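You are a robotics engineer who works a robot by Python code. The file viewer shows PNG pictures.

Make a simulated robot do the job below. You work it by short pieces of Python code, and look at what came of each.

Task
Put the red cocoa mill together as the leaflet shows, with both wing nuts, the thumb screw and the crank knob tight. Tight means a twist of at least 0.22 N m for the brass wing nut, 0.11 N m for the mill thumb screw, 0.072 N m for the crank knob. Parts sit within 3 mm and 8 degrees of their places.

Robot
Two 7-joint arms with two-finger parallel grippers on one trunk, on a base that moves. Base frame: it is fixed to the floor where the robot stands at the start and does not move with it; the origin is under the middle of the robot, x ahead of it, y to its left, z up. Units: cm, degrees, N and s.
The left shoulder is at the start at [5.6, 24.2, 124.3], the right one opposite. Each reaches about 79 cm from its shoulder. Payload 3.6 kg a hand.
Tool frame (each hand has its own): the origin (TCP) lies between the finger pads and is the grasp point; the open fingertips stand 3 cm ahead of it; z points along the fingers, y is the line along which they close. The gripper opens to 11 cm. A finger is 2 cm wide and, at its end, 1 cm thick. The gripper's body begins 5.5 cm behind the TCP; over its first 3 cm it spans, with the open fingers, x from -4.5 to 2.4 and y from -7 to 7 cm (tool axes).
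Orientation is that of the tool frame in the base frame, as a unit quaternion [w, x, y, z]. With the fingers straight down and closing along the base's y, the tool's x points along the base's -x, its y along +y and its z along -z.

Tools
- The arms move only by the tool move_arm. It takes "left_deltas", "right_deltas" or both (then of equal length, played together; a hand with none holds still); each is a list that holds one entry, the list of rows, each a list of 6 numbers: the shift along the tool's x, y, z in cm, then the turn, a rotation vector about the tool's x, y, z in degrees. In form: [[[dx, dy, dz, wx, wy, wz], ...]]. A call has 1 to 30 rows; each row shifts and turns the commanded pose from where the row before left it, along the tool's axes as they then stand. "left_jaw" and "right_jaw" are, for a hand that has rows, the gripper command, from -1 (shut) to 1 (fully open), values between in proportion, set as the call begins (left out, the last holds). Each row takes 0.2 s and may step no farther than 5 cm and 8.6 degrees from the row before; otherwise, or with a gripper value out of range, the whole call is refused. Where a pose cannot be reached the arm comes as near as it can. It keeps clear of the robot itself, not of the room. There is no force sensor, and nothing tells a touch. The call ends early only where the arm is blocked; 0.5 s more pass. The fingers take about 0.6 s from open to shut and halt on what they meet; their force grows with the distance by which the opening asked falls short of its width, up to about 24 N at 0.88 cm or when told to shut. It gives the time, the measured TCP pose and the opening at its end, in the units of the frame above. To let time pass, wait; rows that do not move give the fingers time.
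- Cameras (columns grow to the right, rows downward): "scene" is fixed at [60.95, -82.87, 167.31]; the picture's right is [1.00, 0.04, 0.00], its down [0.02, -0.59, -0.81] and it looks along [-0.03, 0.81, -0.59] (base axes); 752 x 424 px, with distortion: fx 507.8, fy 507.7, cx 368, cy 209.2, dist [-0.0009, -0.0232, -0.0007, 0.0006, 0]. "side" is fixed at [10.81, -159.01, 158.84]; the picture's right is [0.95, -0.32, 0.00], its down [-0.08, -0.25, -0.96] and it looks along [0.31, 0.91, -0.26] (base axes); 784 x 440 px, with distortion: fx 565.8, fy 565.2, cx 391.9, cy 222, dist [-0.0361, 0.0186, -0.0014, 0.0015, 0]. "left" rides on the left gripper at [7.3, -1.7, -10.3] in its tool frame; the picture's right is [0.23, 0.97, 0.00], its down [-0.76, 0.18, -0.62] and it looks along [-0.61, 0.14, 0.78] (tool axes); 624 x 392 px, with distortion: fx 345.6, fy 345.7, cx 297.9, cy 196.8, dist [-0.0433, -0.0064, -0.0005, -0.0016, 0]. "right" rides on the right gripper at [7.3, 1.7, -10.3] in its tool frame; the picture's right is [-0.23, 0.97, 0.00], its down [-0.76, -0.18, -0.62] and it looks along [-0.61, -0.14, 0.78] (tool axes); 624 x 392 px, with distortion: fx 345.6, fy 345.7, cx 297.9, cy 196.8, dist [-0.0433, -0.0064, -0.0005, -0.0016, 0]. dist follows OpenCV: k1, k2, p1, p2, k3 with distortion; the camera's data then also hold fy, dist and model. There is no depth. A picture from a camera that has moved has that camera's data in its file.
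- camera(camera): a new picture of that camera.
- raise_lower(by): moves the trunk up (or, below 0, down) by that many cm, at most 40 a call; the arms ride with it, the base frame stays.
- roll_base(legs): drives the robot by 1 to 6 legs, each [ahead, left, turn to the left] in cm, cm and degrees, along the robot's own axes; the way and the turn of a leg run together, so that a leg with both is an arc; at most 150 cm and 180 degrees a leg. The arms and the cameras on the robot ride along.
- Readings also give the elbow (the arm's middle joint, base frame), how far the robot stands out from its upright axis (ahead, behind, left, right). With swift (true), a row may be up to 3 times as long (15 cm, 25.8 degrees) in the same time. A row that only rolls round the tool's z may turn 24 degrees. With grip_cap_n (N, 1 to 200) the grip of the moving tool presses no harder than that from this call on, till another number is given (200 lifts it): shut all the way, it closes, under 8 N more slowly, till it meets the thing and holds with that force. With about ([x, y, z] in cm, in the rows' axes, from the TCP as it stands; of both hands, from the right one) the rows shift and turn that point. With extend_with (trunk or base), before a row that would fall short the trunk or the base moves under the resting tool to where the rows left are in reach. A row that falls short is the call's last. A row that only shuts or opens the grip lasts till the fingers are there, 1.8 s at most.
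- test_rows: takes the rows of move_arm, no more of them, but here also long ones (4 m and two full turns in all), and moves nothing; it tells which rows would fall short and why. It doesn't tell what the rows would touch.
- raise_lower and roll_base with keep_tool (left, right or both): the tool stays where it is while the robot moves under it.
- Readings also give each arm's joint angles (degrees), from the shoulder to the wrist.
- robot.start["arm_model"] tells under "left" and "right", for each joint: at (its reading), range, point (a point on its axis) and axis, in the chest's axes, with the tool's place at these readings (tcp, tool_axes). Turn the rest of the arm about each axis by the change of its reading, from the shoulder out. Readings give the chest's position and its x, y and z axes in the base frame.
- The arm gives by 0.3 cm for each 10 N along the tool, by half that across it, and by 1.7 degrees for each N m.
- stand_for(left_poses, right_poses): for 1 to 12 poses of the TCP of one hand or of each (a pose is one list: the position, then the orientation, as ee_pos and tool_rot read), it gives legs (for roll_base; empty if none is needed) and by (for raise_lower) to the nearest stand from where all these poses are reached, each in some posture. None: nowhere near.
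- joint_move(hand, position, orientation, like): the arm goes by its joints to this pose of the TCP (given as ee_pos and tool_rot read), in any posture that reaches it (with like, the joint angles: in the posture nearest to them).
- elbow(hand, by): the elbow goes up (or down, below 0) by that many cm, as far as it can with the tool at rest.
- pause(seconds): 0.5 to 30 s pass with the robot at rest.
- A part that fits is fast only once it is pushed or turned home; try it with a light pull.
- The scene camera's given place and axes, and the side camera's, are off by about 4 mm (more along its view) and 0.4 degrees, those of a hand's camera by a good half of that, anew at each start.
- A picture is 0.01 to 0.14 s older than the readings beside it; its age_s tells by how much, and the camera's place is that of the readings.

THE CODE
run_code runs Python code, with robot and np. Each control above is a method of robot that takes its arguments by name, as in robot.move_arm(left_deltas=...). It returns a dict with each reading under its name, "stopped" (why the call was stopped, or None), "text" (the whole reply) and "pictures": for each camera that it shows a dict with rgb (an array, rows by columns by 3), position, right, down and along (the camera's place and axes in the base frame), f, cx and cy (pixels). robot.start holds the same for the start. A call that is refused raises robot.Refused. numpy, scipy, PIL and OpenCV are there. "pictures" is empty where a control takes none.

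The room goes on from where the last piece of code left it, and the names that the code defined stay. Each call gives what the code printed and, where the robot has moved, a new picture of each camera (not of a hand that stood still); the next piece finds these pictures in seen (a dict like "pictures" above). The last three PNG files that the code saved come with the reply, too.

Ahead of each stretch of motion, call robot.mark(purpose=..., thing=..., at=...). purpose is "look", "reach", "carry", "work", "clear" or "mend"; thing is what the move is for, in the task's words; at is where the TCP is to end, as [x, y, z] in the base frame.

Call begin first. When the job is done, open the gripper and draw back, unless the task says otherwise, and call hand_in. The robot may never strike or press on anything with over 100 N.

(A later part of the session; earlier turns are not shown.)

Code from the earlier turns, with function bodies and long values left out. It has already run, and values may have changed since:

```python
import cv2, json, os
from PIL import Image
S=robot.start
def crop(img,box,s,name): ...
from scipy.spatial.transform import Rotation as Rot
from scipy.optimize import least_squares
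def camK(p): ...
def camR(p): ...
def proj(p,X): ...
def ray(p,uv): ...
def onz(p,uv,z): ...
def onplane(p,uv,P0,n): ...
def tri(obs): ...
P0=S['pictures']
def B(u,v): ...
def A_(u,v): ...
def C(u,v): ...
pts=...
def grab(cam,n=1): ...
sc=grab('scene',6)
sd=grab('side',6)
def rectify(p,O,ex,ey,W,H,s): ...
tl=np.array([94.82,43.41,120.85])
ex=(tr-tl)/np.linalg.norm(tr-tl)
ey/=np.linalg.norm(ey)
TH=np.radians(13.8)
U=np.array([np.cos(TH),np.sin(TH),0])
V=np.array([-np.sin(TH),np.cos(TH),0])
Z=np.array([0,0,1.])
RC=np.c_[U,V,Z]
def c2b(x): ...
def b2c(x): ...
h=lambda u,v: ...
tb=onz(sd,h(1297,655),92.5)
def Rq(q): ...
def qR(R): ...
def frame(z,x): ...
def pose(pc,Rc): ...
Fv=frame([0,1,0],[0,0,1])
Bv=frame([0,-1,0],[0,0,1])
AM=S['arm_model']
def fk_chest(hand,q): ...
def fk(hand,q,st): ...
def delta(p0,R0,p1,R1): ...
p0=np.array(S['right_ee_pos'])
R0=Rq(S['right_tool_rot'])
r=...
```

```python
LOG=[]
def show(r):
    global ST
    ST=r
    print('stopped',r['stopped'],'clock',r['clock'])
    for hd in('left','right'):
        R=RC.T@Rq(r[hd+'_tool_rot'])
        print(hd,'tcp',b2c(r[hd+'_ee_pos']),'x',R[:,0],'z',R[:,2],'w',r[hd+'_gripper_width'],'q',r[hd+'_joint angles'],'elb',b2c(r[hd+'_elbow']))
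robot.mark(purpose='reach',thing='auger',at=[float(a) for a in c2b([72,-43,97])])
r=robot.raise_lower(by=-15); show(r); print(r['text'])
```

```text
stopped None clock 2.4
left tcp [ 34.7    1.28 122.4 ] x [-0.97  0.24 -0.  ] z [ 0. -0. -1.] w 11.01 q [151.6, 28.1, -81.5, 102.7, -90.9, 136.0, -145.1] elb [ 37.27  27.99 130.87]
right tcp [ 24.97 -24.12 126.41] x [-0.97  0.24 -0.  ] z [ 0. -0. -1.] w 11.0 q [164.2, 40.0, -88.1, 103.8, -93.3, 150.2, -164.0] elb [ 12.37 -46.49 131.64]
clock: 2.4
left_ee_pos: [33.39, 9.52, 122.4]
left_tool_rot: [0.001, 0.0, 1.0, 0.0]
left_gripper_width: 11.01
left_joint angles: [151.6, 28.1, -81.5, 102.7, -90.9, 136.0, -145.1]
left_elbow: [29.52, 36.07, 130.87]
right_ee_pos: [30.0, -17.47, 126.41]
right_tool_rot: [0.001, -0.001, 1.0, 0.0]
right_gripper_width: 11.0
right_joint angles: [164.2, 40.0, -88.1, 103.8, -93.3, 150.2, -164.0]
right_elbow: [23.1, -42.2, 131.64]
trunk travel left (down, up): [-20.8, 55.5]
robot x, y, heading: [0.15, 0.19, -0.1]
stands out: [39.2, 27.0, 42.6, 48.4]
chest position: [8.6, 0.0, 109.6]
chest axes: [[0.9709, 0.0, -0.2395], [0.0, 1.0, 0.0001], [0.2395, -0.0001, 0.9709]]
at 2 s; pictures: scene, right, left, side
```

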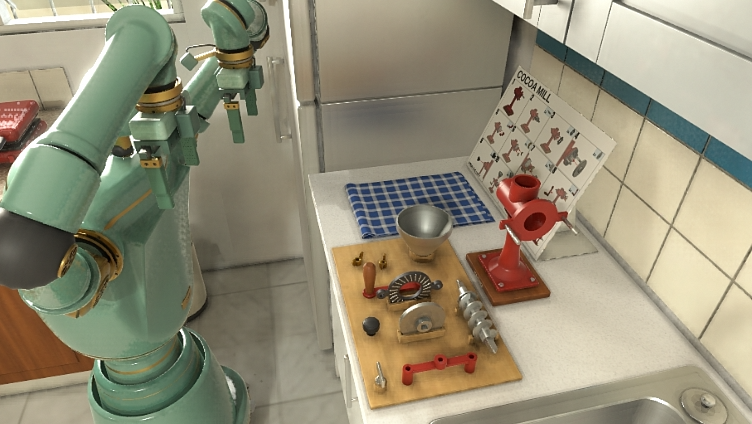

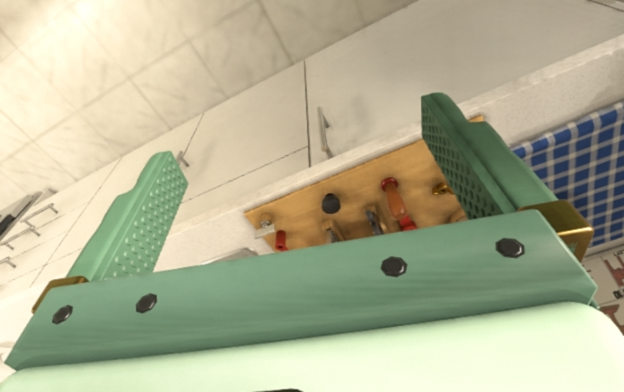

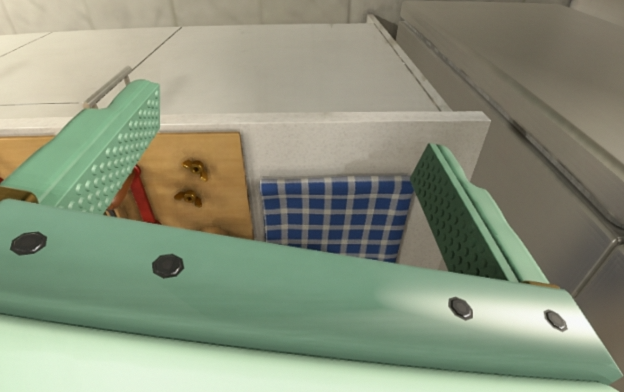

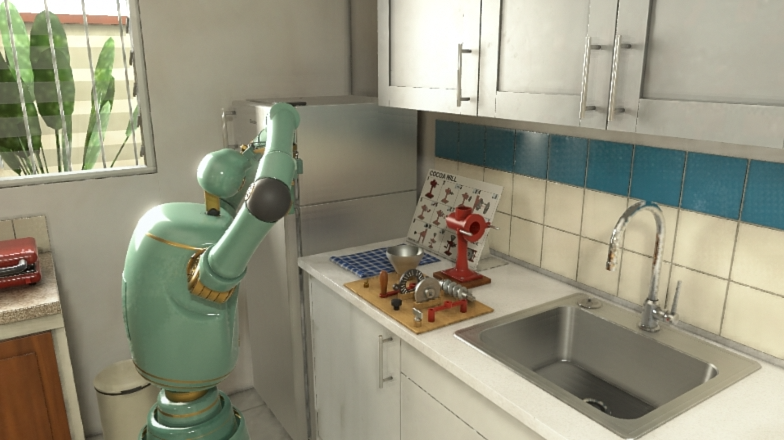

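```python
VIEWS={}
VIEWS['R0']=P0['right'];VIEWS['L0']=P0['left'];VIEWS['R1']=seen['right'];VIEWS['L1']=seen['left']
for uv in [(189,220),(191,260),(190,300),(184,322)]: print('chest',onplane(sc,uv,[0,0,0],[0,1,0]))
for uv in [(240,290),(240,330),(238,355)]: print('chest sd',onplane(sd,uv,[0,0,0],[0,1,0]))
print('base',onz(sc,(249,405),10),onz(sc,(249,405),20))
print('handle',b2c(tri([(sc,h(690,712)),(sd,h(761,672))])[0]))
LIM=np.array(AM['right']['range'])
def mkstate(u,v,hd,z=109.6,x=8.45,pitch=13.86):
    Rz=Rot.from_euler('z',hd,degrees=True).as_matrix(); C=Rz@Rot.from_euler('y',pitch,degrees=True).as_matrix()
    return {'chest axes':C.T,'chest position':c2b([u,v,z])+Rz@np.array([x,0,0])}
def ik(hand,pc,Rc,st,q0,elb=None,w=0.02):
    pb=c2b(pc);Rb=RC@Rc
    def f(q):
        p,R,P,Ax=fk(hand,q,st)
        e=np.r_[p-pb,20*Rot.from_matrix(R@Rb.T).as_rotvec()]
        if elb is not None: return np.r_[e,0.3*(P[3][2]-elb)]
        return np.r_[e,0.002*(q-q0)]
    s=least_squares(f,np.array(q0,float)); p,R,P,Ax=fk(hand,s.x,st)
    return s.x,np.linalg.norm(s.fun[:6]),b2c(P[3]),b2c(P[5])
st=mkstate(21,-31,13.8)
def tilt(a,side=1): # z from straight down tilted by a toward +v, camera on the +v/up side (side=1)
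    a=np.radians(a); z=np.array([0,np.sin(a),-np.cos(a)]); x=np.array([0,np.cos(a),np.sin(a)])*side; return frame(z,x)
q0=np.array(ST['right_joint angles'])
for nm,pc,Rc in [('down',[60,-40,110],frame([0,0,-1],[-1,0,0])),('down+v',[62,-40,100],tilt(0)),('auger',[72,-43,96],tilt(45)),('ins0',[83.4,-47,111.6],tilt(45)),('ins1',[83.4,-33,111.6],tilt(45)),('nutfar',[89,-37,111.6],tilt(90)),('nutnear',[78,-37,111.6],tilt(90))]:
    for elb in (105,115,122):
        q,e,E,W=ik('right',pc,Rc,st,q0,elb); print(nm,elb,q.round(0),round(e,2),E,W)
    q0=q
```

```text
chest [ 20.6    0.   102.84]
chest [18.67  0.   91.6 ]
chest [15.75  0.   78.79]
chest [12.59  0.   70.92]
chest sd [18.15  0.   96.5 ]
chest sd [17.23  0.   83.86]
chest sd [16.05  0.   75.79]
base [16.5  16.48 10.  ] [19.32 10.16 20.  ]
handle [ 47.88 -32.62  85.91]
down 105 [ 106.   22.  -54.  114. -160.  180. -171.] 0.99 [ 61.03 -64.74 112.19] [ 60.05 -40.75 128.38]
down 115 [ 112.   24.  -60.  113. -138.  159. -153.] 0.0 [ 60.4  -65.34 115.  ] [ 60.   -40.   129.01]
down 122 [ 129.   29.  -80.  113. -105.  126. -136.] 0.0 [ 56.92 -67.92 122.  ] [ 60.   -40.   129.01]
down+v 105 [  93.   23.  -58.  119. -163.  167.  -73.] 0.0 [ 60.7 -65.3 105. ] [ 62.   -40.   119.01]
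down+v 115 [ 115.   31.  -83.  119. -116.  119.  -41.] 0.0 [ 59.08 -68.52 115.  ] [ 62.   -39.99 119.01]
down+v 122 [ 132.   30. -101.  119.  -97.   98.  -35.] 0.0 [ 56.72 -68.31 122.  ] [ 62.   -39.99 119.01]
auger 105 [ 91.  51. -72. 106. -89.  75. -62.] 0.0 [ 52.79 -77.64 105.  ] [ 72.   -56.44 109.44]
auger 115 [ 122.   50. -113.  106.  -59.   53.  -69.] 0.0 [ 52.72 -77.32 115.  ] [ 72.   -56.44 109.44]
auger 122 [ 140.   41. -139.  106.  -28.   43.  -88.] 0.0 [ 52.78 -74.07 122.  ] [ 72.   -56.44 109.44]
ins0 105 [  92.   11.   -8.   61. -199.  180. -141.] 0.07 [ 61.96 -60.73 105.45] [ 83.33 -60.45 124.99]
ins0 115 [115.  34. -78.  61. -85. 105. -89.] 0.0 [ 58.12 -70.36 115.  ] [ 83.4  -60.44 125.04]
ins0 122 [ 134.   32. -118.   61.  -48.   91.  -97.] 0.0 [ 56.07 -69.5  122.  ] [ 83.4  -60.44 125.04]
ins1 105 [  92.   -9.   -2.   60. -197.  157. -116.] 0.1 [ 62.05 -50.03 105.62] [ 83.3  -46.47 124.96]
ins1 115 [113.  18. -74.  59. -88.  94. -74.] 0.0 [ 61.31 -62.23 115.  ] [ 83.4  -46.44 125.04]
ins1 122 [ 131.   17. -111.   59.  -47.   79.  -82.] 0.0 [ 59.12 -61.91 122.  ] [ 83.4  -46.44 125.04]
nutfar 105 [ 92.  17. -49.  45. -66.  87. -98.] 0.0 [ 61.55 -62.41 105.  ] [ 89.   -56.01 111.6 ]
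nutfar 115 [ 118.   19. -124.   45.    9.   84. -125.] 0.0 [ 61.11 -63.01 115.  ] [ 89.   -56.01 111.6 ]
nutfar 122 [ 129.    1. -180.   48.   54.  110. -148.] 0.39 [ 60.74 -55.6  120.  ] [ 88.49 -56.   111.75]
nutnear 105 [ 92.  42. -67.  90. -38.  54. -85.] 0.0 [ 56.17 -73.84 105.  ] [ 78.   -56.01 111.6 ]
nutnear 115 [ 120.   42. -109.   90.    5.   54. -115.] 0.0 [ 55.64 -74.08 115.  ] [ 78.   -56.01 111.6 ]
nutnear 122 [ 136.   33. -137.   90.   30.   65. -137.] 0.0 [ 55.33 -70.71 122.  ] [ 78.   -56.01 111.6 ]
at 2 s; pictures: none, as the robot has not moved
```

```python
tgt=c2b([21.5,-31,0])[:2]-np.array(ST['robot x, y, heading'][:2]); a=np.radians(13.9)
Rm=np.array([[np.cos(a/2),np.sin(a/2)],[-np.sin(a/2),np.cos(a/2)]])
leg=Rm@tgt*(a/2)/np.sin(a/2); print(leg)
r=robot.roll_base(legs=[[float(leg[0]),float(leg[1]),13.9]]); show(r); print(r['text']); print(b2c(r['robot x, y, heading'][:2]+[0]))
```

```text
[ 24.93 -28.45]
stopped None clock 6.0
left tcp [ 54.61 -21.64 122.27] x [-1.    0.01  0.  ] z [-0.  0. -1.] w 11.01 q [151.5, 28.1, -81.5, 102.7, -90.9, 135.9, -145.1] elb [ 51.01   5.02 130.94]
right tcp [ 51.13 -48.62 126.4 ] x [-1.    0.01  0.  ] z [-0.  0. -1.] w 11.0 q [164.1, 40.1, -88.1, 103.8, -93.3, 150.2, -164.0] elb [ 43.99 -73.24 131.84]
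clock: 6.0
left_ee_pos: [58.2, -7.99, 122.27]
left_tool_rot: [-0.001, -0.117, 0.993, 0.0]
left_gripper_width: 11.01
left_joint angles: [151.5, 28.1, -81.5, 102.7, -90.9, 135.9, -145.1]
left_elbow: [48.34, 17.04, 130.94]
right_ee_pos: [61.25, -35.02, 126.4]
right_tool_rot: [-0.001, -0.117, 0.993, 0.001]
right_gripper_width: 11.0
right_joint angles: [164.1, 40.1, -88.1, 103.8, -93.3, 150.2, -164.0]
right_elbow: [60.19, -60.63, 131.84]
trunk travel left (down, up): [-21.0, 55.3]
robot x, y, heading: [27.92, -25.28, 13.4]
stands out: [39.3, 31.9, 42.6, 48.4]
chest position: [36.37, -23.15, 109.8]
chest axes: [[0.944, 0.2259, -0.2403], [-0.2328, 0.9725, -0.0001], [0.2337, 0.0561, 0.9707]]
[ 21.08 -31.21   0.  ]
at 6 s; pictures: scene, right, left, side
```

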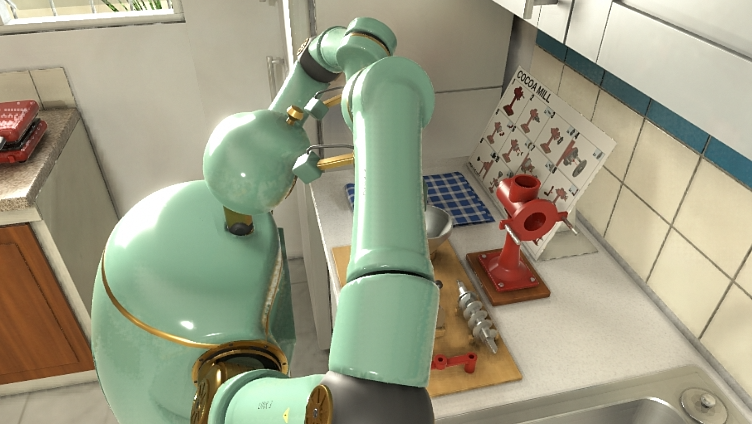

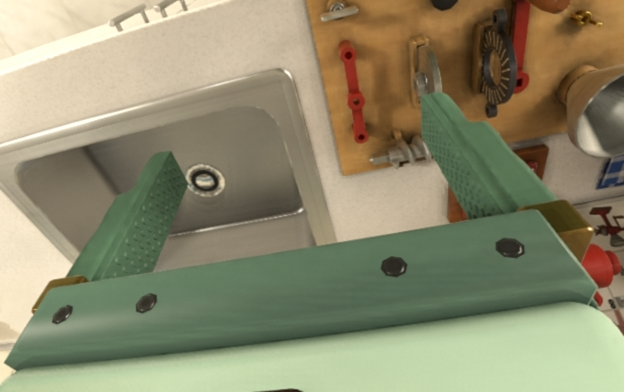

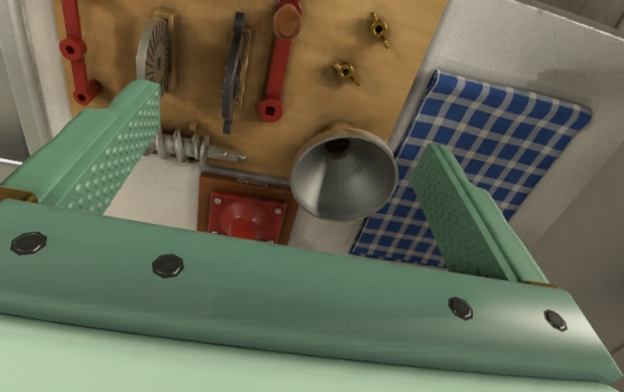

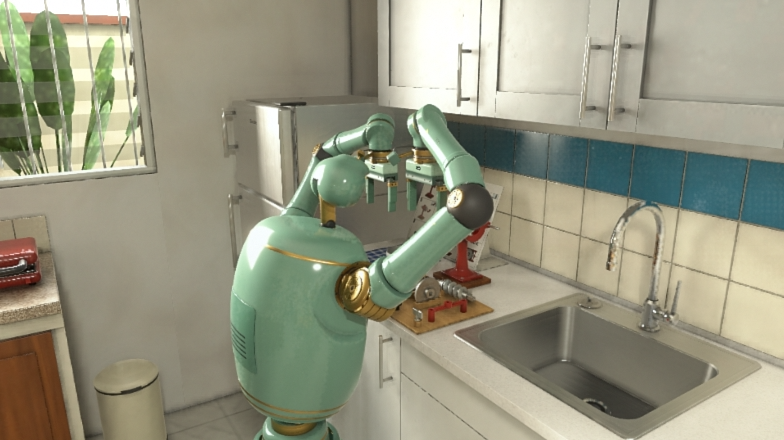

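```python
def snap(hand,name,n=3):
    p=grab(hand,n); p['tp']=np.array(ST[hand+'_ee_pos']);p['tR']=Rq(ST[hand+'_tool_rot']);p['hand']=hand;p['w']=ST[hand+'_gripper_width']; VIEWS[name]=p; return p
p=snap('right','R2'); q=snap('left','L2')
crop(p['rgb'],(300,0,624,190),4.5,'a.png'); crop(q['rgb'],(40,0,420,230),4,'b.png')
for k in('R2','L2'):
    v=VIEWS[k]; print(v['tR'].T@(v['position']-v['tp']), (camR(v)@v['tR']).round(4))
```

```text
[  7.35   1.68 -10.26] [[-0.23  0.97  0.  ]
 [-0.76 -0.18 -0.62]
 [-0.61 -0.14  0.78]]
[  7.36  -1.8  -10.37] [[ 0.23  0.97  0.  ]
 [-0.76  0.18 -0.62]
 [-0.61  0.14  0.78]]
at 6 s; pictures: a.png, b.png
```

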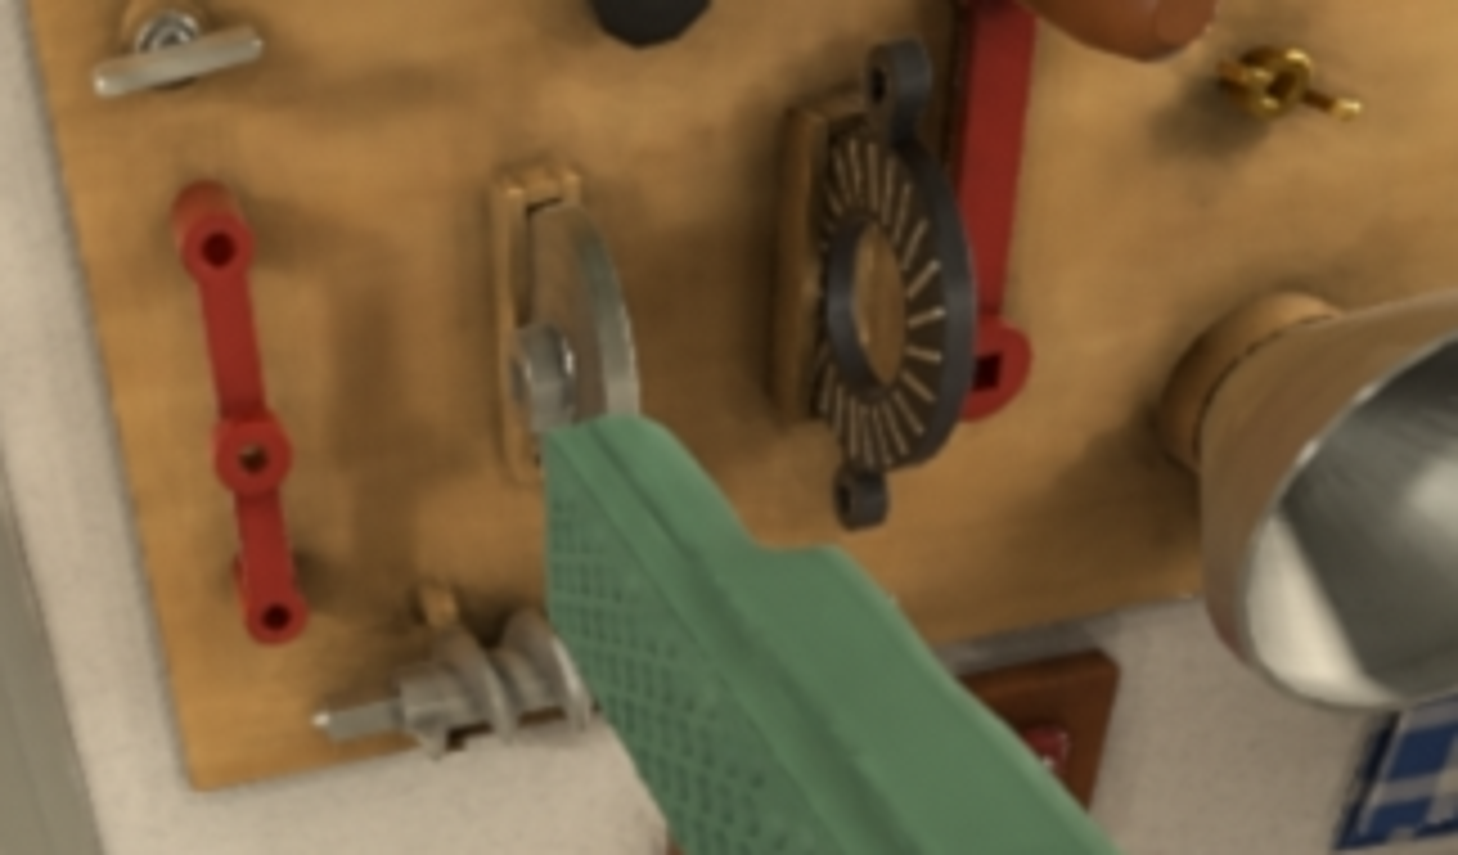

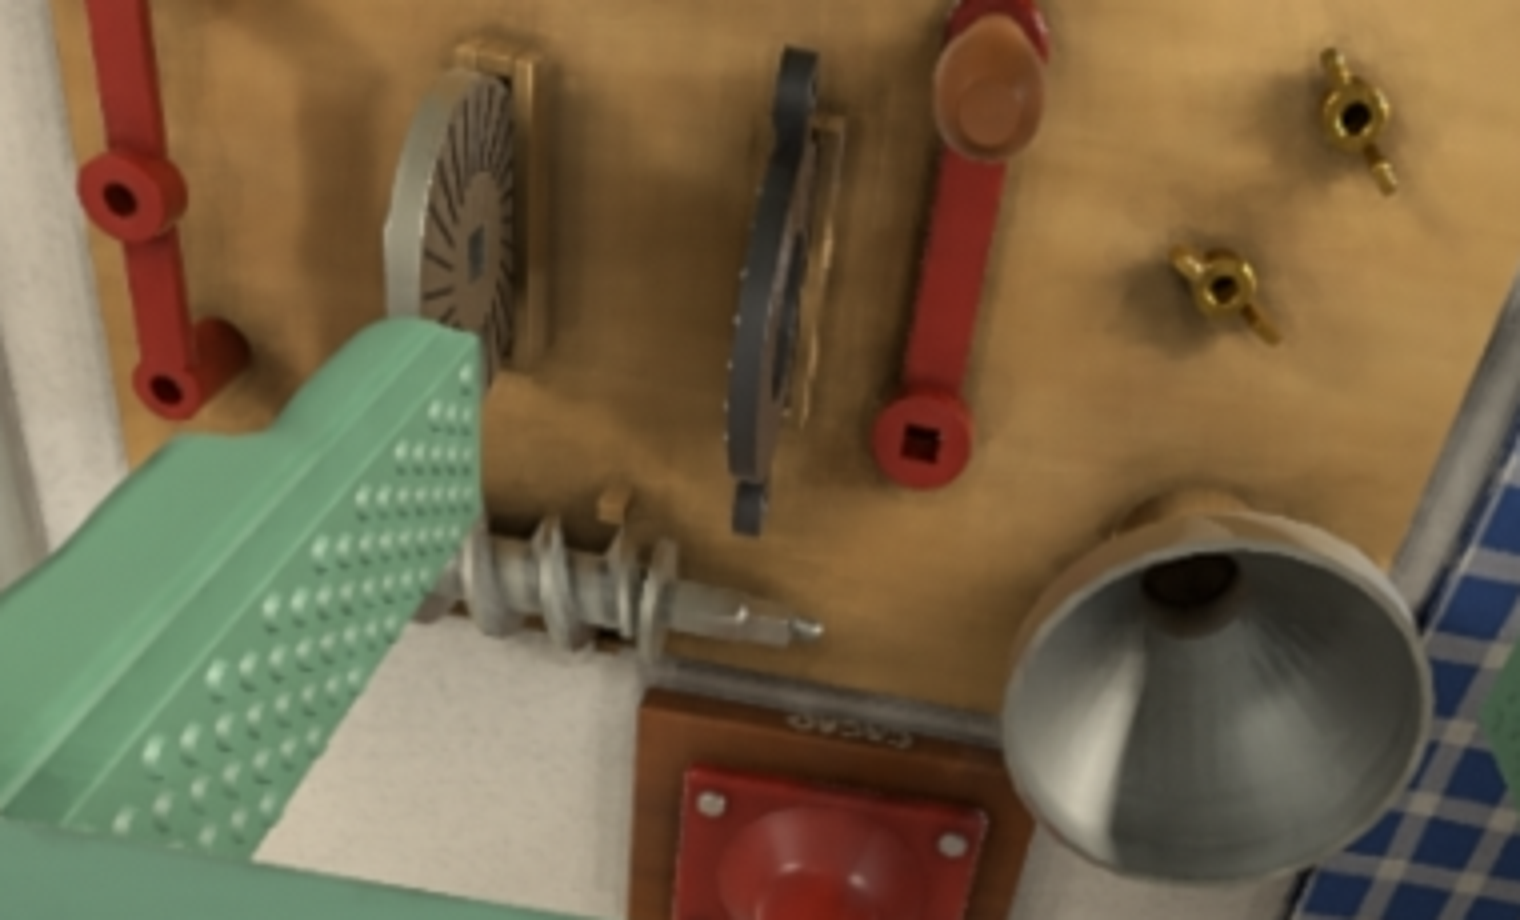

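```python
from scipy.spatial.transform import Slerp
CMD={hd:(b2c(ST[hd+'_ee_pos']),RC.T@Rq(ST[hd+'_tool_rot'])) for hd in('left','right')}
def rv(v): return Rot.from_rotvec(np.radians(v)).as_matrix()
def ang(Ra,Rb): return np.degrees(np.linalg.norm(Rot.from_matrix(Ra.T@Rb).as_rotvec()))
def lerp(a,b,t):
    return (a[0]+(b[0]-a[0])*t, a[1]@Rot.from_rotvec(Rot.from_matrix(a[1].T@b[1]).as_rotvec()*t).as_matrix())
def dense(start,wps,blend):
    W=[start]+[(np.array(p,float),np.array(R)) for p,R in wps]; out=[W[0]]; cur=W[0]
    for i in range(1,len(W)):
        if i<len(W)-1 and blend>0:
            d0=max(np.linalg.norm(W[i][0]-W[i-1][0]),ang(W[i][1],W[i-1][1])/2.5); d1=max(np.linalg.norm(W[i][0]-W[i+1][0]),ang(W[i][1],W[i+1][1])/2.5)
            a=lerp(W[i],W[i-1],min(.5,blend/max(d0,1e-6))); b=lerp(W[i],W[i+1],min(.5,blend/max(d1,1e-6)))
            out+=[lerp(cur,a,t) for t in np.linspace(0,1,40)[1:]]
            out+=[lerp(lerp(a,W[i],t),lerp(W[i],b,t),t) for t in np.linspace(0,1,30)[1:]]; cur=b
        else:
            out+=[lerp(cur,W[i],t) for t in np.linspace(0,1,40)[1:]]; cur=W[i]
    return out
def plan(hand,wps,v=4.0,w=7.8,blend=4,n=None,start=None):
    D=dense(start or CMD[hand],wps,blend)
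    c=np.r_[0,np.cumsum([max(np.linalg.norm(b[0]-a[0])/v,ang(a[1],b[1])/w,1e-9) for a,b in zip(D[:-1],D[1:])])]
    def prof(n):
        k=np.arange(n); s=np.minimum(1,np.minimum((k+1)/2.5,(n-k)/3.0)); return s
    if n is None:
        n=1
        while prof(n).sum()<c[-1]: n+=1
    s=np.cumsum(prof(n)); s=s/s[-1]*c[-1]; out=[]
    for x in s:
        i=min(max(np.searchsorted(c,x)-1,0),len(D)-2); out.append(lerp(D[i],D[i+1],(x-c[i])/(c[i+1]-c[i])))
    return out
def rows_of(hand,poses,start=None):
    cur=start or CMD[hand]; rows=[]
    for P in poses: rows.append(delta(cur[0],cur[1],P[0],P[1])); cur=P
    return rows
def test(**paths):
    r=robot.test_rows(**{hd+'_deltas':[rows_of(hd,P)] for hd,P in paths.items()}); print({k:len(v) for k,v in paths.items()},r['text'])
def err(hand,r=None):
    r=r or ST; p=b2c(r[hand+'_ee_pos']);R=RC.T@Rq(r[hand+'_tool_rot'])
    return p-CMD[hand][0],np.degrees(Rot.from_matrix(R@CMD[hand][1].T).as_rotvec())
def jaw(wd): return float(np.clip(-1+2*wd/11,-1,1))
def run(right=None,left=None,rw=None,lw=None,quiet=False,**kw):
    global ST
    paths={k:v for k,v in(('right',right),('left',left)) if v is not None}
    N=len(list(paths.values())[0]); nch=int(np.ceil(N/30)); sz=int(np.ceil(N/nch))
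    for i in range(0,N,sz):
        a=dict(kw)
        for hd,P in paths.items(): a[hd+'_deltas']=[rows_of(hd,P[i:i+sz])]
        if rw is not None: a['right_jaw']=jaw(rw)
        if lw is not None: a['left_jaw']=jaw(lw)
        r=robot.move_arm(**a); ST=r
        for hd,P in paths.items(): CMD[hd]=P[i:i+sz][-1]
        LOG.append(({k:v for k,v in r.items() if k!='pictures'},dict(CMD)))
        if r['stopped']: print('STOPPED',r['stopped']); print(r['text']); break
    if not quiet:
        for hd in paths:
            e=err(hd); print(hd,'t',r['clock'],'tcp',b2c(r[hd+'_ee_pos']),'err',e[0],e[1],'w',r[hd+'_gripper_width'],'q',r[hd+'_joint angles'],'elb',b2c(r[hd+'_elbow']))
    return r
def mark(purpose,thing,pc): robot.mark(purpose=purpose,thing=thing,at=[float(a) for a in c2b(pc)])
MT={'left':camR(VIEWS['L2'])@VIEWS['L2']['tR'],'right':camR(VIEWS['R2'])@VIEWS['R2']['tR']}
CT={'left':np.array([7.3,-1.7,-10.3]),'right':np.array([7.3,1.7,-10.3])}
def tool_for_cam(hand,pos,along,down):
    al=np.array(along,float);al/=np.linalg.norm(al);dn=np.array(down,float);dn-=al*(dn@al);dn/=np.linalg.norm(dn)
    R=np.array([np.cross(dn,al),dn,al]).T@MT[hand]; return np.array(pos)-R@CT[hand],R
a=np.radians(14.6)
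Lp=tool_for_cam('left',[66.5,-1,116.5],[np.cos(a),0,-np.sin(a)],[0,0,1]); print(Lp)
G=np.array([72,-44.5,97.4]); Rg=tilt(45)
Pr=plan('right',[(G-8*Rg[:,2],Rg)]); Pl=plan('left',[Lp],n=len(Pr))
test(right=Pr,left=Pl)
X=tri([(VIEWS['R2'],np.array([300+320/4.5-.5,720/4.5-.5])),(sc,np.array([335+962/6-.5,235+706/6-.5]))]);print(b2c(X[0]),X[1])
X=tri([(VIEWS['L2'],np.array([40+822/4-.5,630/4-.5])),(sc,np.array([335+736/6-.5,235+270/6-.5]))]);print(b2c(X[0]),X[1])
```

```text
(array([ 78.68,  -0.99, 112.76]), array([[-0.78,  0.18,  0.6 ],
       [ 0.23,  0.97,  0.  ],
       [-0.58,  0.14, -0.8 ]]))
{'right': 15, 'left': 15} every row is in reach
[ 73.38 -42.79  92.97] [array([0.5, 1. ]), array([-0.6,  0.6])]
[ 72.54 -24.83  93.97] [array([-0. ,  2.1]), array([-1.1,  0.8])]
at 6 s; pictures: scene, side
```

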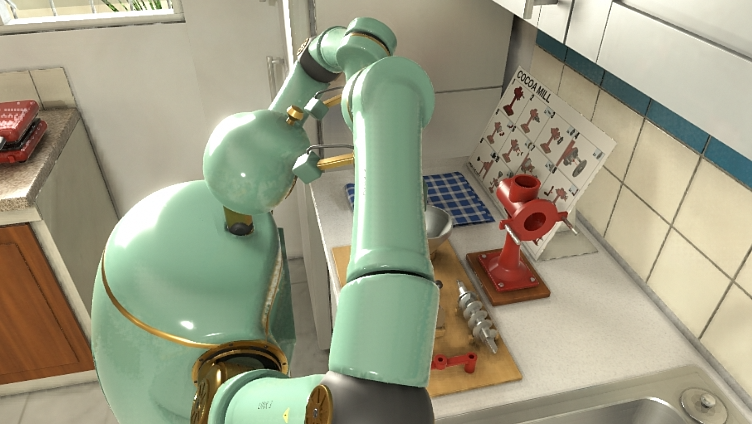

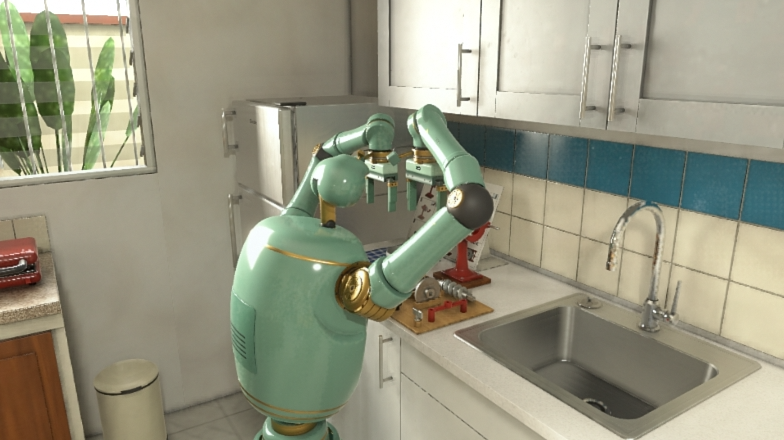

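```python
from PIL import ImageDraw
VIEWS['sc']=sc;VIEWS['sd']=sd
def zoom(p,box,s,name=None,grid=10,draw=None,gain=1.0):
    x0,y0,x1,y1=box
    img=np.clip(np.asarray(p['rgb'],np.float32)*gain,0,255)
    M=np.array([[1/s,0,x0+.5/s],[0,1/s,y0+.5/s]])
    im=cv2.warpAffine(img,M,(int((x1-x0)*s),int((y1-y0)*s)),flags=cv2.INTER_CUBIC|cv2.WARP_INVERSE_MAP)
    im=Image.fromarray(np.clip(im,0,255).astype(np.uint8)); d=ImageDraw.Draw(im)
    if grid:
        for x in range(int(np.ceil(x0/grid))*grid,int(x1),grid): d.line([((x-x0)*s,0),((x-x0)*s,6)],fill=(255,255,0)); d.text(((x-x0)*s+2,6),str(x),fill=(255,255,0))
        for y in range(int(np.ceil(y0/grid))*grid,int(y1),grid): d.line([(0,(y-y0)*s),(6,(y-y0)*s)],fill=(255,255,0)); d.text((8,(y-y0)*s-4),str(y),fill=(255,255,0))
    for item in (draw or []):
        uv,col=item[0],item[1]; q=(np.atleast_2d(uv)-[x0,y0])*s-.5
        if len(item)>2 and item[2]=='line': d.line([tuple(a) for a in q],fill=col)
        else:
            rr=item[2] if len(item)>2 else 1.2
            for a in q: d.ellipse([a[0]-rr,a[1]-rr,a[0]+rr,a[1]+rr],fill=col)
    if name: im.save(name)
    return im
def blob(p,uv,rad,sign=-1,ch=0):
    img=np.asarray(p['rgb'],np.float32); g=img[...,ch] if ch<3 else img.mean(2); uv=np.array(uv,float)
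    for it in range(4):
        s=6; n=int(2*rad*s)+1; M=np.array([[1/s,0,uv[0]-(n-1)/2/s],[0,1/s,uv[1]-(n-1)/2/s]])
        P=cv2.warpAffine(g,M,(n,n),flags=cv2.INTER_CUBIC|cv2.WARP_INVERSE_MAP)*sign
        yy,xx=np.mgrid[:n,:n]; xx=(xx-(n-1)/2)/s; yy=(yy-(n-1)/2)/s; rr=np.hypot(xx,yy)
        hi=P[rr<rad*.6].max(); lo=np.median(P[(rr>rad*.8)&(rr<rad)]); w=np.clip((P-lo)/(hi-lo),.25,.75)-.25; w[rr>rad]=0
        uv=uv+[(w*xx).sum()/w.sum(),(w*yy).sum()/w.sum()]
    return uv
r2=lambda u,v:np.array([300+u/4.5-.5,v/4.5-.5]); l2=lambda u,v:np.array([40+u/4-.5,v/4-.5]); s6=lambda u,v:np.array([335+u/6-.5,235+v/6-.5])
OBS={}
def ob(name,view,uv): OBS.setdefault(name,{})[view]=np.array(uv,float)
for k in ('board_nl','board_nr','board_fl','leaf_tl','leaf_tr','leaf_br','stud1 tip','stud2 tip','bore','top','funnel','hub'): ob(k,'sc',pts[k][0]);ob(k,'sd',pts[k][1])
ob('cc','sc',h(618,350));ob('cc','sd',h(597,516));ob('hb','sc',h(1055,37));ob('hb','sd',h(917,212));ob('tile','sc',h(1072,88));ob('tile','sd',h(871,314));ob('plug','sc',h(1412,800));ob('plug','sd',h(1179,600))
for k,a,b,c in (('b1',(437,800),(218,248),None),('bC',(633,747),(252,458),(120,198)),('b2',(819,730),(275,617),(166,390))):
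    ob(k,'sc',blob(sc,s6(*a),4)); ob(k,'R2',blob(VIEWS['R2'],r2(*b),6))
    if c: ob(k,'L2',blob(VIEWS['L2'],l2(*c),7))
ob('b1','sd',pts['bridge1'][1]);ob('b2','sd',pts['bridge2'][1]);ob('bC','sd',pts['bridgeC'][1])
ob('board_nr','R2',r2(196,790))
ob('atip','R2',r2(317,720));ob('atip','sc',s6(962,708));ob('atip','sd',pts['augtip'][1])
ob('atail','L2',l2(823,630));ob('atail','sc',s6(736,270))
ob('rv1','L2',blob(VIEWS['L2'],l2(711,803),6,1,1));ob('rv2','L2',blob(VIEWS['L2'],l2(952,845),6,1,1))
ob('rv1','sc',blob(sc,s6(996,298),4,1,1));ob('rv2','sc',blob(sc,s6(893,127),4,1,1))
ob('n1','L2',blob(VIEWS['L2'],l2(1355,117),5));ob('n2','L2',blob(VIEWS['L2'],l2(1223,287),5));ob('n1','sc',s6(137,150));ob('n2','sc',s6(288,163))
ob('crank','L2',blob(VIEWS['L2'],l2(921,442),9));ob('crank','R2',r2(988,372))
ob('wb_fl','R2',r2(1112,655));ob('wb_fl','sc',s6(788,118));ob('wb_nl','L2',l2(643,708));ob('wb_nl','sc',s6(950,405))
zoom(VIEWS['L0'],(0,50,470,270),3,'a.png');zoom(VIEWS['L1'],(120,90,510,270),4,'b.png');zoom(VIEWS['R0'],(200,60,500,270),5,'c.png')
```

```text
at 6 s; pictures: a.png, b.png, c.png
```

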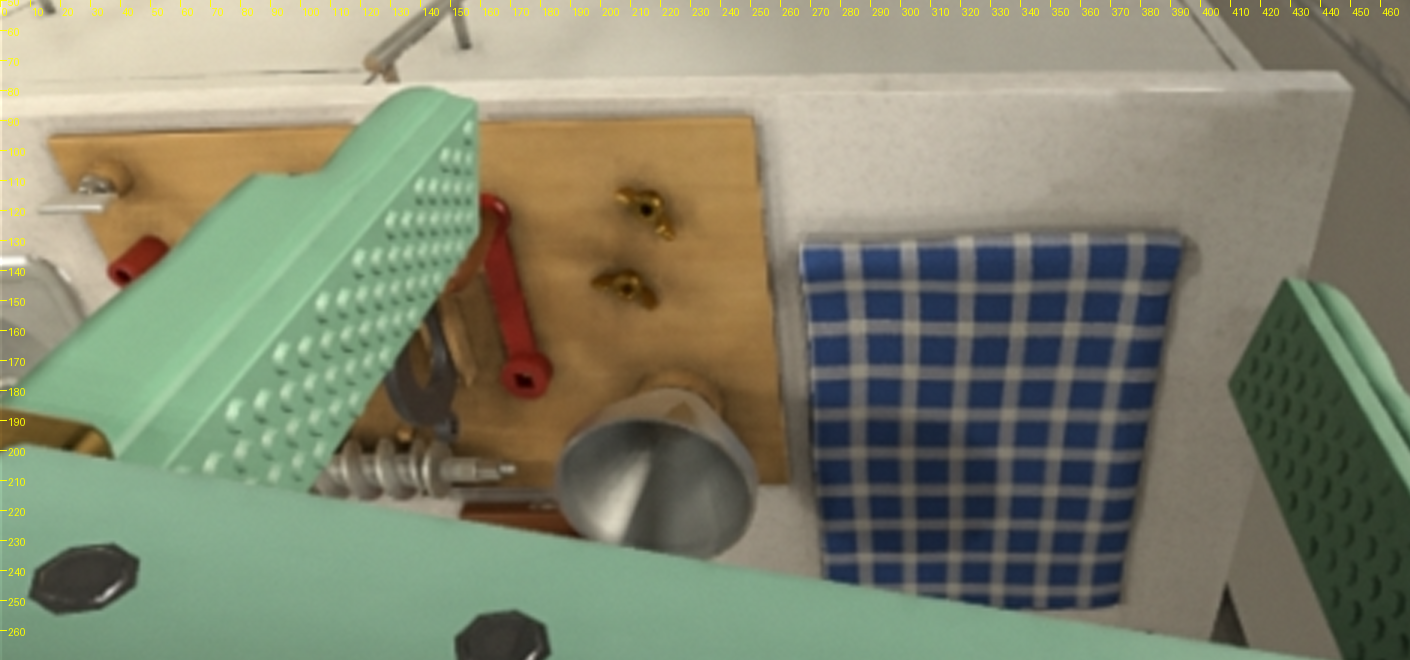

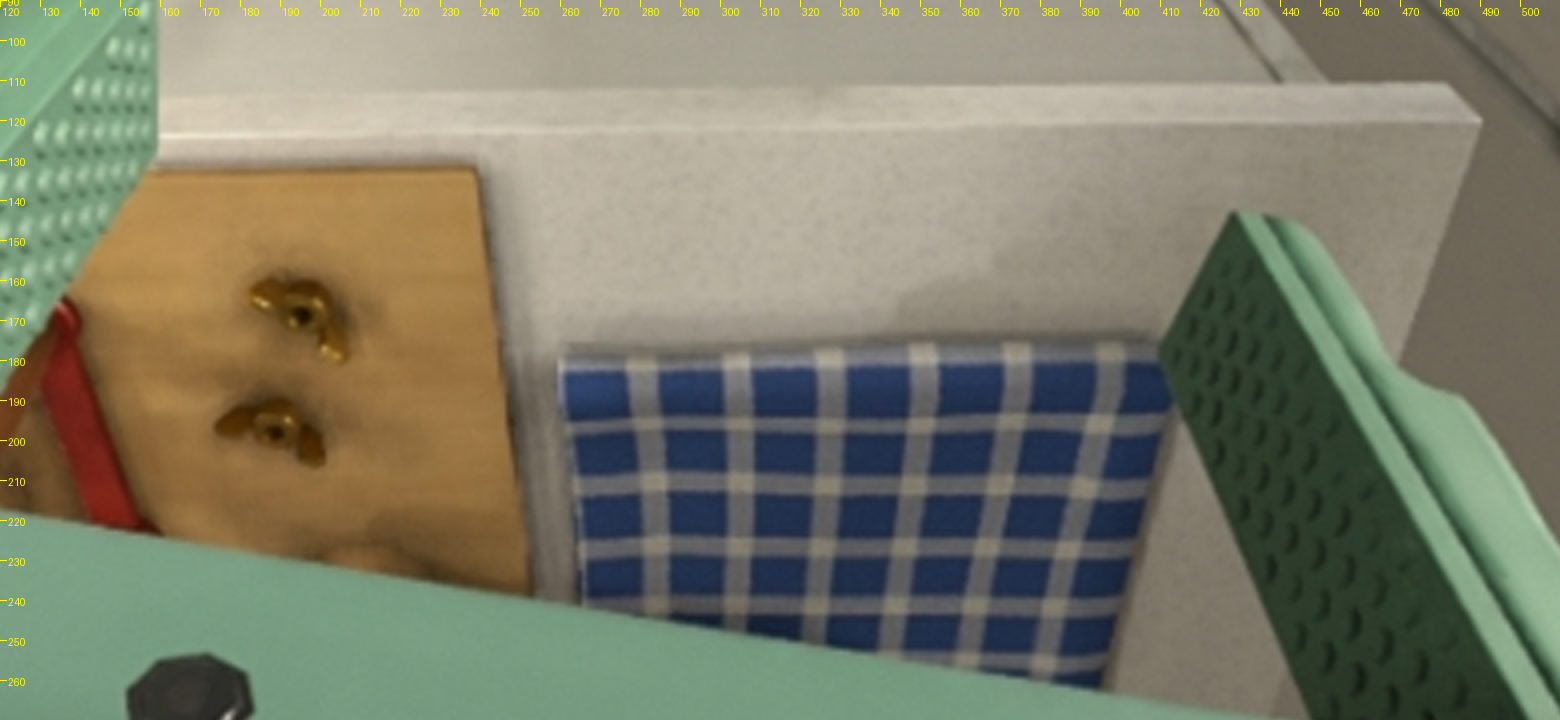

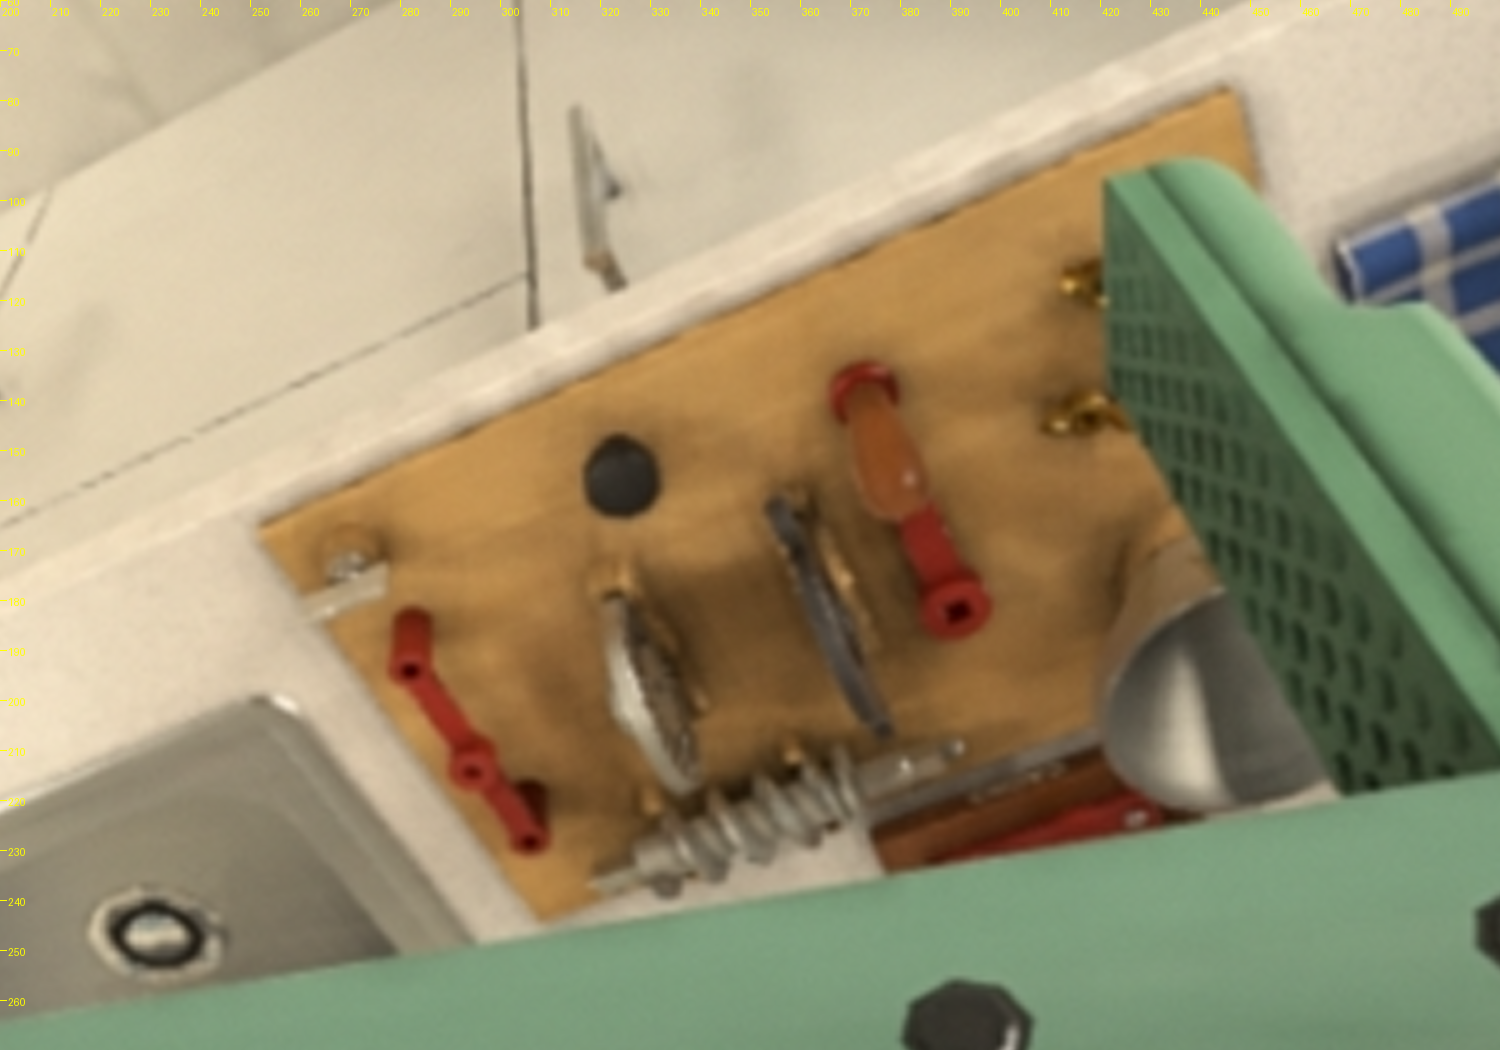

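```python
zl0=lambda u,v:np.array([u/3,50+v/3]);zl1=lambda u,v:np.array([120+u/4,90+v/4]);zr0=lambda u,v:np.array([200+u/5,60+v/5])
L0,L1,R0v=VIEWS['L0'],VIEWS['L1'],VIEWS['R0']
ob('n1','L0',blob(L0,zl0(647,209),3));ob('n2','L0',blob(L0,zl0(627,287),3));ob('crank','L0',blob(L0,zl0(524,380),5));ob('b1','L0',blob(L0,zl0(122,274),3.5))
ob('atail','L0',zl0(515,470));ob('board_fl','L0',zl0(751,120));ob('board_nl','L0',zl0(50,138));ob('cc','L0',zl0(1352,90));ob('board_fr','L0',zl0(788,484))
ob('n1','L1',blob(L1,zl1(302,315),3.5));ob('n2','L1',blob(L1,zl1(277,431),3.5));ob('board_fl','L1',zl1(477,171));ob('cc','L1',zl1(1481,121))
for k,a,rd in(('b1',(410,670),3.5),('bC',(472,772),3.5),('b2',(529,839),3.3),('crank',(958,610),5)): ob(k,'R0',blob(R0v,zr0(*a),rd))
ob('board_nl','R0',zr0(257,531));ob('board_fl','R0',zr0(1231,90));ob('board_nr','R0',zr0(541,922));ob('atip','R0',zr0(590,885));ob('atail','R0',zr0(966,746));ob('rv2','R0',zr0(1137,817))
for k,v in VIEWS.items(): v.setdefault('hand',{'R':'right','L':'left','s':k}[k[0]])
CAL={k:np.zeros(6) for k in('right','left','sc','sd')}; PV={}
def corr(p,c):
    R=camR(p); q=dict(p); q['position']=p['position']+c[:3]@R; R2=rv(c[3:]).T@R
    q['right'],q['down'],q['along']=R2; return q
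def cam(name,pv=True):
    p=VIEWS[name] if isinstance(name,str) else name
    c=CAL[p['hand']]+(PV.get(name,0) if isinstance(name,str) and pv else 0); return corr(p,c)
PT={}; SIG={}
def BA(verbose=True,pvs=(0.04,0.06)):
    names=[k for k,o in OBS.items() if len(o)>=2]
    views=sorted({v for k in names for v in OBS[k]}); hv=[v for v in views if VIEWS[v]['hand'] in('right','left')]
    X0=np.array([tri([(cam(v),uv) for v,uv in OBS[k].items()])[0] for k in names]); ck=list(CAL)
    x0=np.r_[np.concatenate([CAL[k] for k in ck]),np.zeros(6*len(hv)),X0.ravel()]
    pri=np.concatenate([np.r_[[.2]*3,[.22]*3] if k in('right','left') else np.r_[.4,.4,.9,[.4]*3] for k in ck]+[np.r_[[pvs[0]]*3,[pvs[1]]*3]]*len(hv))
    byv={v:[(i,OBS[k][v],SIG.get((k,v),SIG.get(k,.5))) for i,k in enumerate(names) if v in OBS[k]] for v in views}
    byv={v:(np.array([a[0] for a in b]),np.array([a[1] for a in b]),np.array([a[2] for a in b])[:,None]) for v,b in byv.items()}
    def f(x,raw=False):
        X=x[len(pri):].reshape(-1,3); res={}
        for v in views:
            c=x[6*ck.index(VIEWS[v]['hand']):][:6]
            if v in hv: c=c+x[24+6*hv.index(v):][:6]
            i,uv,sg=byv[v]; e=proj(corr(VIEWS[v],c),X[i])-uv; res[v]=e if raw else e/sg/np.sqrt(np.sqrt(1+((e/sg)**2).sum(1,keepdims=True)/4))
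        if raw: return res
        return np.r_[x[:len(pri)]/pri,np.concatenate([r.ravel() for r in res.values()])]
    s=least_squares(f,x0,method='trf'); x=s.x; sg=np.sqrt(np.diag(np.linalg.inv(s.jac.T@s.jac)))
    for i,k in enumerate(ck): CAL[k]=x[6*i:6*i+6]; print(k,CAL[k],'+-',sg[6*i:6*i+6])
    for i,v in enumerate(hv): PV[v]=x[24+6*i:30+6*i]
    res=f(x,True)
    for i,k in enumerate(names):
        PT[k]=b2c(x[len(pri)+3*i:][:3])
        if verbose is True or (verbose and k in verbose): print(k,PT[k],'+-',sg[len(pri)+3*i:][:3],{v:round(float(np.linalg.norm(res[v][list(byv[v][0]).index(i)])),1) for v in OBS[k]})
    print('cost',2*s.cost,'dof',len(s.fun)-len(x))
for k in('board_nl','board_nr','board_fl','leaf_tl','leaf_tr','leaf_br','stud1 tip','stud2 tip','bore','top','funnel','hub','cc','hb','tile','plug','atip','atail','wb_fl','wb_nl'): SIG[k]=.8
BA()
```

```text
right [-0.1  -0.02 -0.33 -0.25 -0.08  0.28] +- [0.16 0.16 0.16 0.15 0.14 0.15]
left [-0.03  0.15  0.39 -0.12  0.03 -0.14] +- [0.16 0.16 0.16 0.16 0.14 0.13]
sc [-0.12 -0.07  0.91 -0.06  0.08  0.24] +- [0.28 0.3  0.35 0.17 0.15 0.19]
sd [ 0.14  0.14 -0.52 -0.23 -0.2   0.16] +- [0.34 0.36 0.62 0.14 0.12 0.22]
board_nl [ 49.62 -47.6   91.47] +- [0.18 0.2  0.25] {'sc': 0.1, 'sd': 0.3, 'L0': 0.2, 'R0': 0.4}
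board_nr [ 76.26 -47.48  91.58] +- [0.22 0.21 0.3 ] {'sc': 0.3, 'sd': 0.3, 'R2': 0.1, 'R0': 0.2}
board_fl [49.49 -6.79 91.51] +- [0.18 0.19 0.28] {'sc': 0.8, 'sd': 0.4, 'L0': 0.3, 'L1': 0.4, 'R0': 0.4}
leaf_tl [104.15  22.74 119.15] +- [0.68 1.99 0.71] {'sc': 0.2, 'sd': 0.3}
leaf_tr [103.81 -19.89 119.43] +- [0.66 1.16 0.6 ] {'sc': 0.1, 'sd': 0.1}
leaf_br [ 92.84 -20.28  91.66] +- [0.42 0.8  0.64] {'sc': 0.2, 'sd': 0.3}
stud1 tip [ 78.6  -33.89 110.29] +- [0.31 0.61 0.47] {'sc': 0.0, 'sd': 0.0}
stud2 tip [ 89.82 -33.49 110.28] +- [0.41 0.7  0.52] {'sc': 0.0, 'sd': 0.1}
bore [ 84.2  -28.86 110.32] +- [0.36 0.72 0.51] {'sc': 0.1, 'sd': 0.1}
top [ 84.53 -23.01 115.29] +- [0.38 0.83 0.51] {'sc': 0.1, 'sd': 0.1}
funnel [ 68.54 -13.43 101.39] +- [0.25 0.73 0.52] {'sc': 0.1, 'sd': 0.2}
hub [ 61.87 -36.45  95.92] +- [0.22 0.45 0.45] {'sc': 0.2, 'sd': 0.3}
cc [48.04 26.56 90.99] +- [0.21 0.31 0.41] {'sc': 0.4, 'sd': 0.5, 'L0': 0.1, 'L1': 0.2}
hb [ 73.45 -32.62 147.96] +- [0.44 1.14 0.35] {'sc': 0.1, 'sd': 0.2}
tile [110.14  27.   122.9 ] +- [0.82 2.31 0.73] {'sc': 0.2, 'sd': 0.4}
plug [104.01 -58.31  91.95] +- [0.47 0.46 0.55] {'sc': 0.1, 'sd': 0.2}
b1 [ 56.72 -44.07  95.21] +- [0.16 0.18 0.23] {'sc': 0.2, 'R2': 0.3, 'sd': 0.1, 'L0': 0.0, 'R0': 0.2}
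bC [ 62.3  -44.04  96.06] +- [0.16 0.17 0.22] {'sc': 0.0, 'R2': 0.5, 'L2': 0.3, 'sd': 0.1, 'R0': 0.2}
b2 [ 67.9  -44.03  95.22] +- [0.17 0.17 0.23] {'sc': 0.3, 'R2': 0.1, 'L2': 0.1, 'sd': 0.2, 'R0': 0.2}
atip [ 72.72 -43.19  94.05] +- [0.22 0.21 0.31] {'R2': 0.6, 'sc': 0.7, 'sd': 1.1, 'R0': 0.1}
atail [ 72.55 -24.7   94.07] +- [0.21 0.19 0.29] {'L2': 0.2, 'sc': 0.3, 'L0': 0.2, 'R0': 0.4}
rv1 [ 80.76 -27.7   93.94] +- [0.21 0.19 0.28] {'L2': 0.2, 'sc': 0.3}
rv2 [ 80.74 -18.85  93.96] +- [0.21 0.2  0.29] {'L2': 0.3, 'sc': 0.1, 'R0': 0.5}
n1 [ 54.14 -13.1   92.97] +- [0.16 0.17 0.22] {'L2': 0.2, 'sc': 0.4, 'L0': 0.2, 'L1': 0.3}
n2 [ 59.3  -15.12  92.99] +- [0.16 0.18 0.23] {'L2': 0.3, 'sc': 0.1, 'L0': 0.3, 'L1': 0.3}
crank [ 65.64 -22.7   93.56] +- [0.17 0.18 0.23] {'L2': 0.1, 'R2': 0.1, 'L0': 0.1, 'R0': 0.1}
wb_fl [ 77.78 -16.11  92.15] +- [0.37 0.63 0.69] {'R2': 0.7, 'sc': 1.7}
wb_nl [ 78.16 -30.58  92.44] +- [0.23 0.21 0.32] {'L2': 0.3, 'sc': 0.4}
cost 36.53256147843145 dof 86
at 6 s; pictures: none, as the robot has not moved
```

```python
Lp=tool_for_cam('left',[67.3,1.0,115.3],[np.cos(a),0,-np.sin(a)],[0,0,1])
mark('look','leaflet',Lp[0])
r=run(left=plan('left',[Lp]))
p=snap('left','L3')
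tl=c2b([104.15,22.0,119.3]);ex=-V;ey=c2b([-10.97,0,-27.77]);ey/=np.linalg.norm(ey)
Image.fromarray(rectify(cam('L3'),tl-ex-ey,ex,ey,44,32,32)).save('a.png')
```

```text
Traceback (most recent call last):
  File "code14", line 2, in <module>
    Lp=tool_for_cam('left',[67.3,1.0,115.3],[np.cos(a),0,-np.sin(a)],[0,0,1])
  File "code11", line 62, in tool_for_cam
    al=np.array(along,float);al/=np.linalg.norm(al);dn=np.array(down,float);dn-=al*(dn@al);dn/=np.linalg.norm(dn)
ValueError: setting an array element with a sequence. The requested array has an inhomogeneous shape after 1 dimensions. The detected shape was (3,) + inhomogeneous part.
at 6 s; pictures: none, as the robot has not moved
```

```python
pit=np.radians(14.6)
Lp=tool_for_cam('left',[67.3,1.0,115.3],[np.cos(pit),0,-np.sin(pit)],[0,0,1]); print(Lp)
mark('look','leaflet',Lp[0])
r=run(left=plan('left',[Lp]))
p=snap('left','L3')
tl=c2b([104.15,22.0,119.3]);ex=-V;ey=c2b([-10.97,0,-27.77]);ey/=np.linalg.norm(ey)
Image.fromarray(rectify(cam('L3'),tl-ex-ey,ex,ey,44,32,32)).save('a.png')
```

```text
(array([ 79.48,   1.01, 111.56]), array([[-0.78,  0.18,  0.6 ],
       [ 0.23,  0.97,  0.  ],
       [-0.58,  0.14, -0.8 ]]))
left t 8.6 tcp [ 79.46   0.89 111.8 ] err [-0.02 -0.12  0.24] [-0.12  0.23 -0.07] w 11.01 q [149.2, 59.1, -114.9, 104.8, -115.0, 85.6, -172.9] elb [ 45.85  18.48 121.59]
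at 9 s; pictures: scene, left, side, a.png
```

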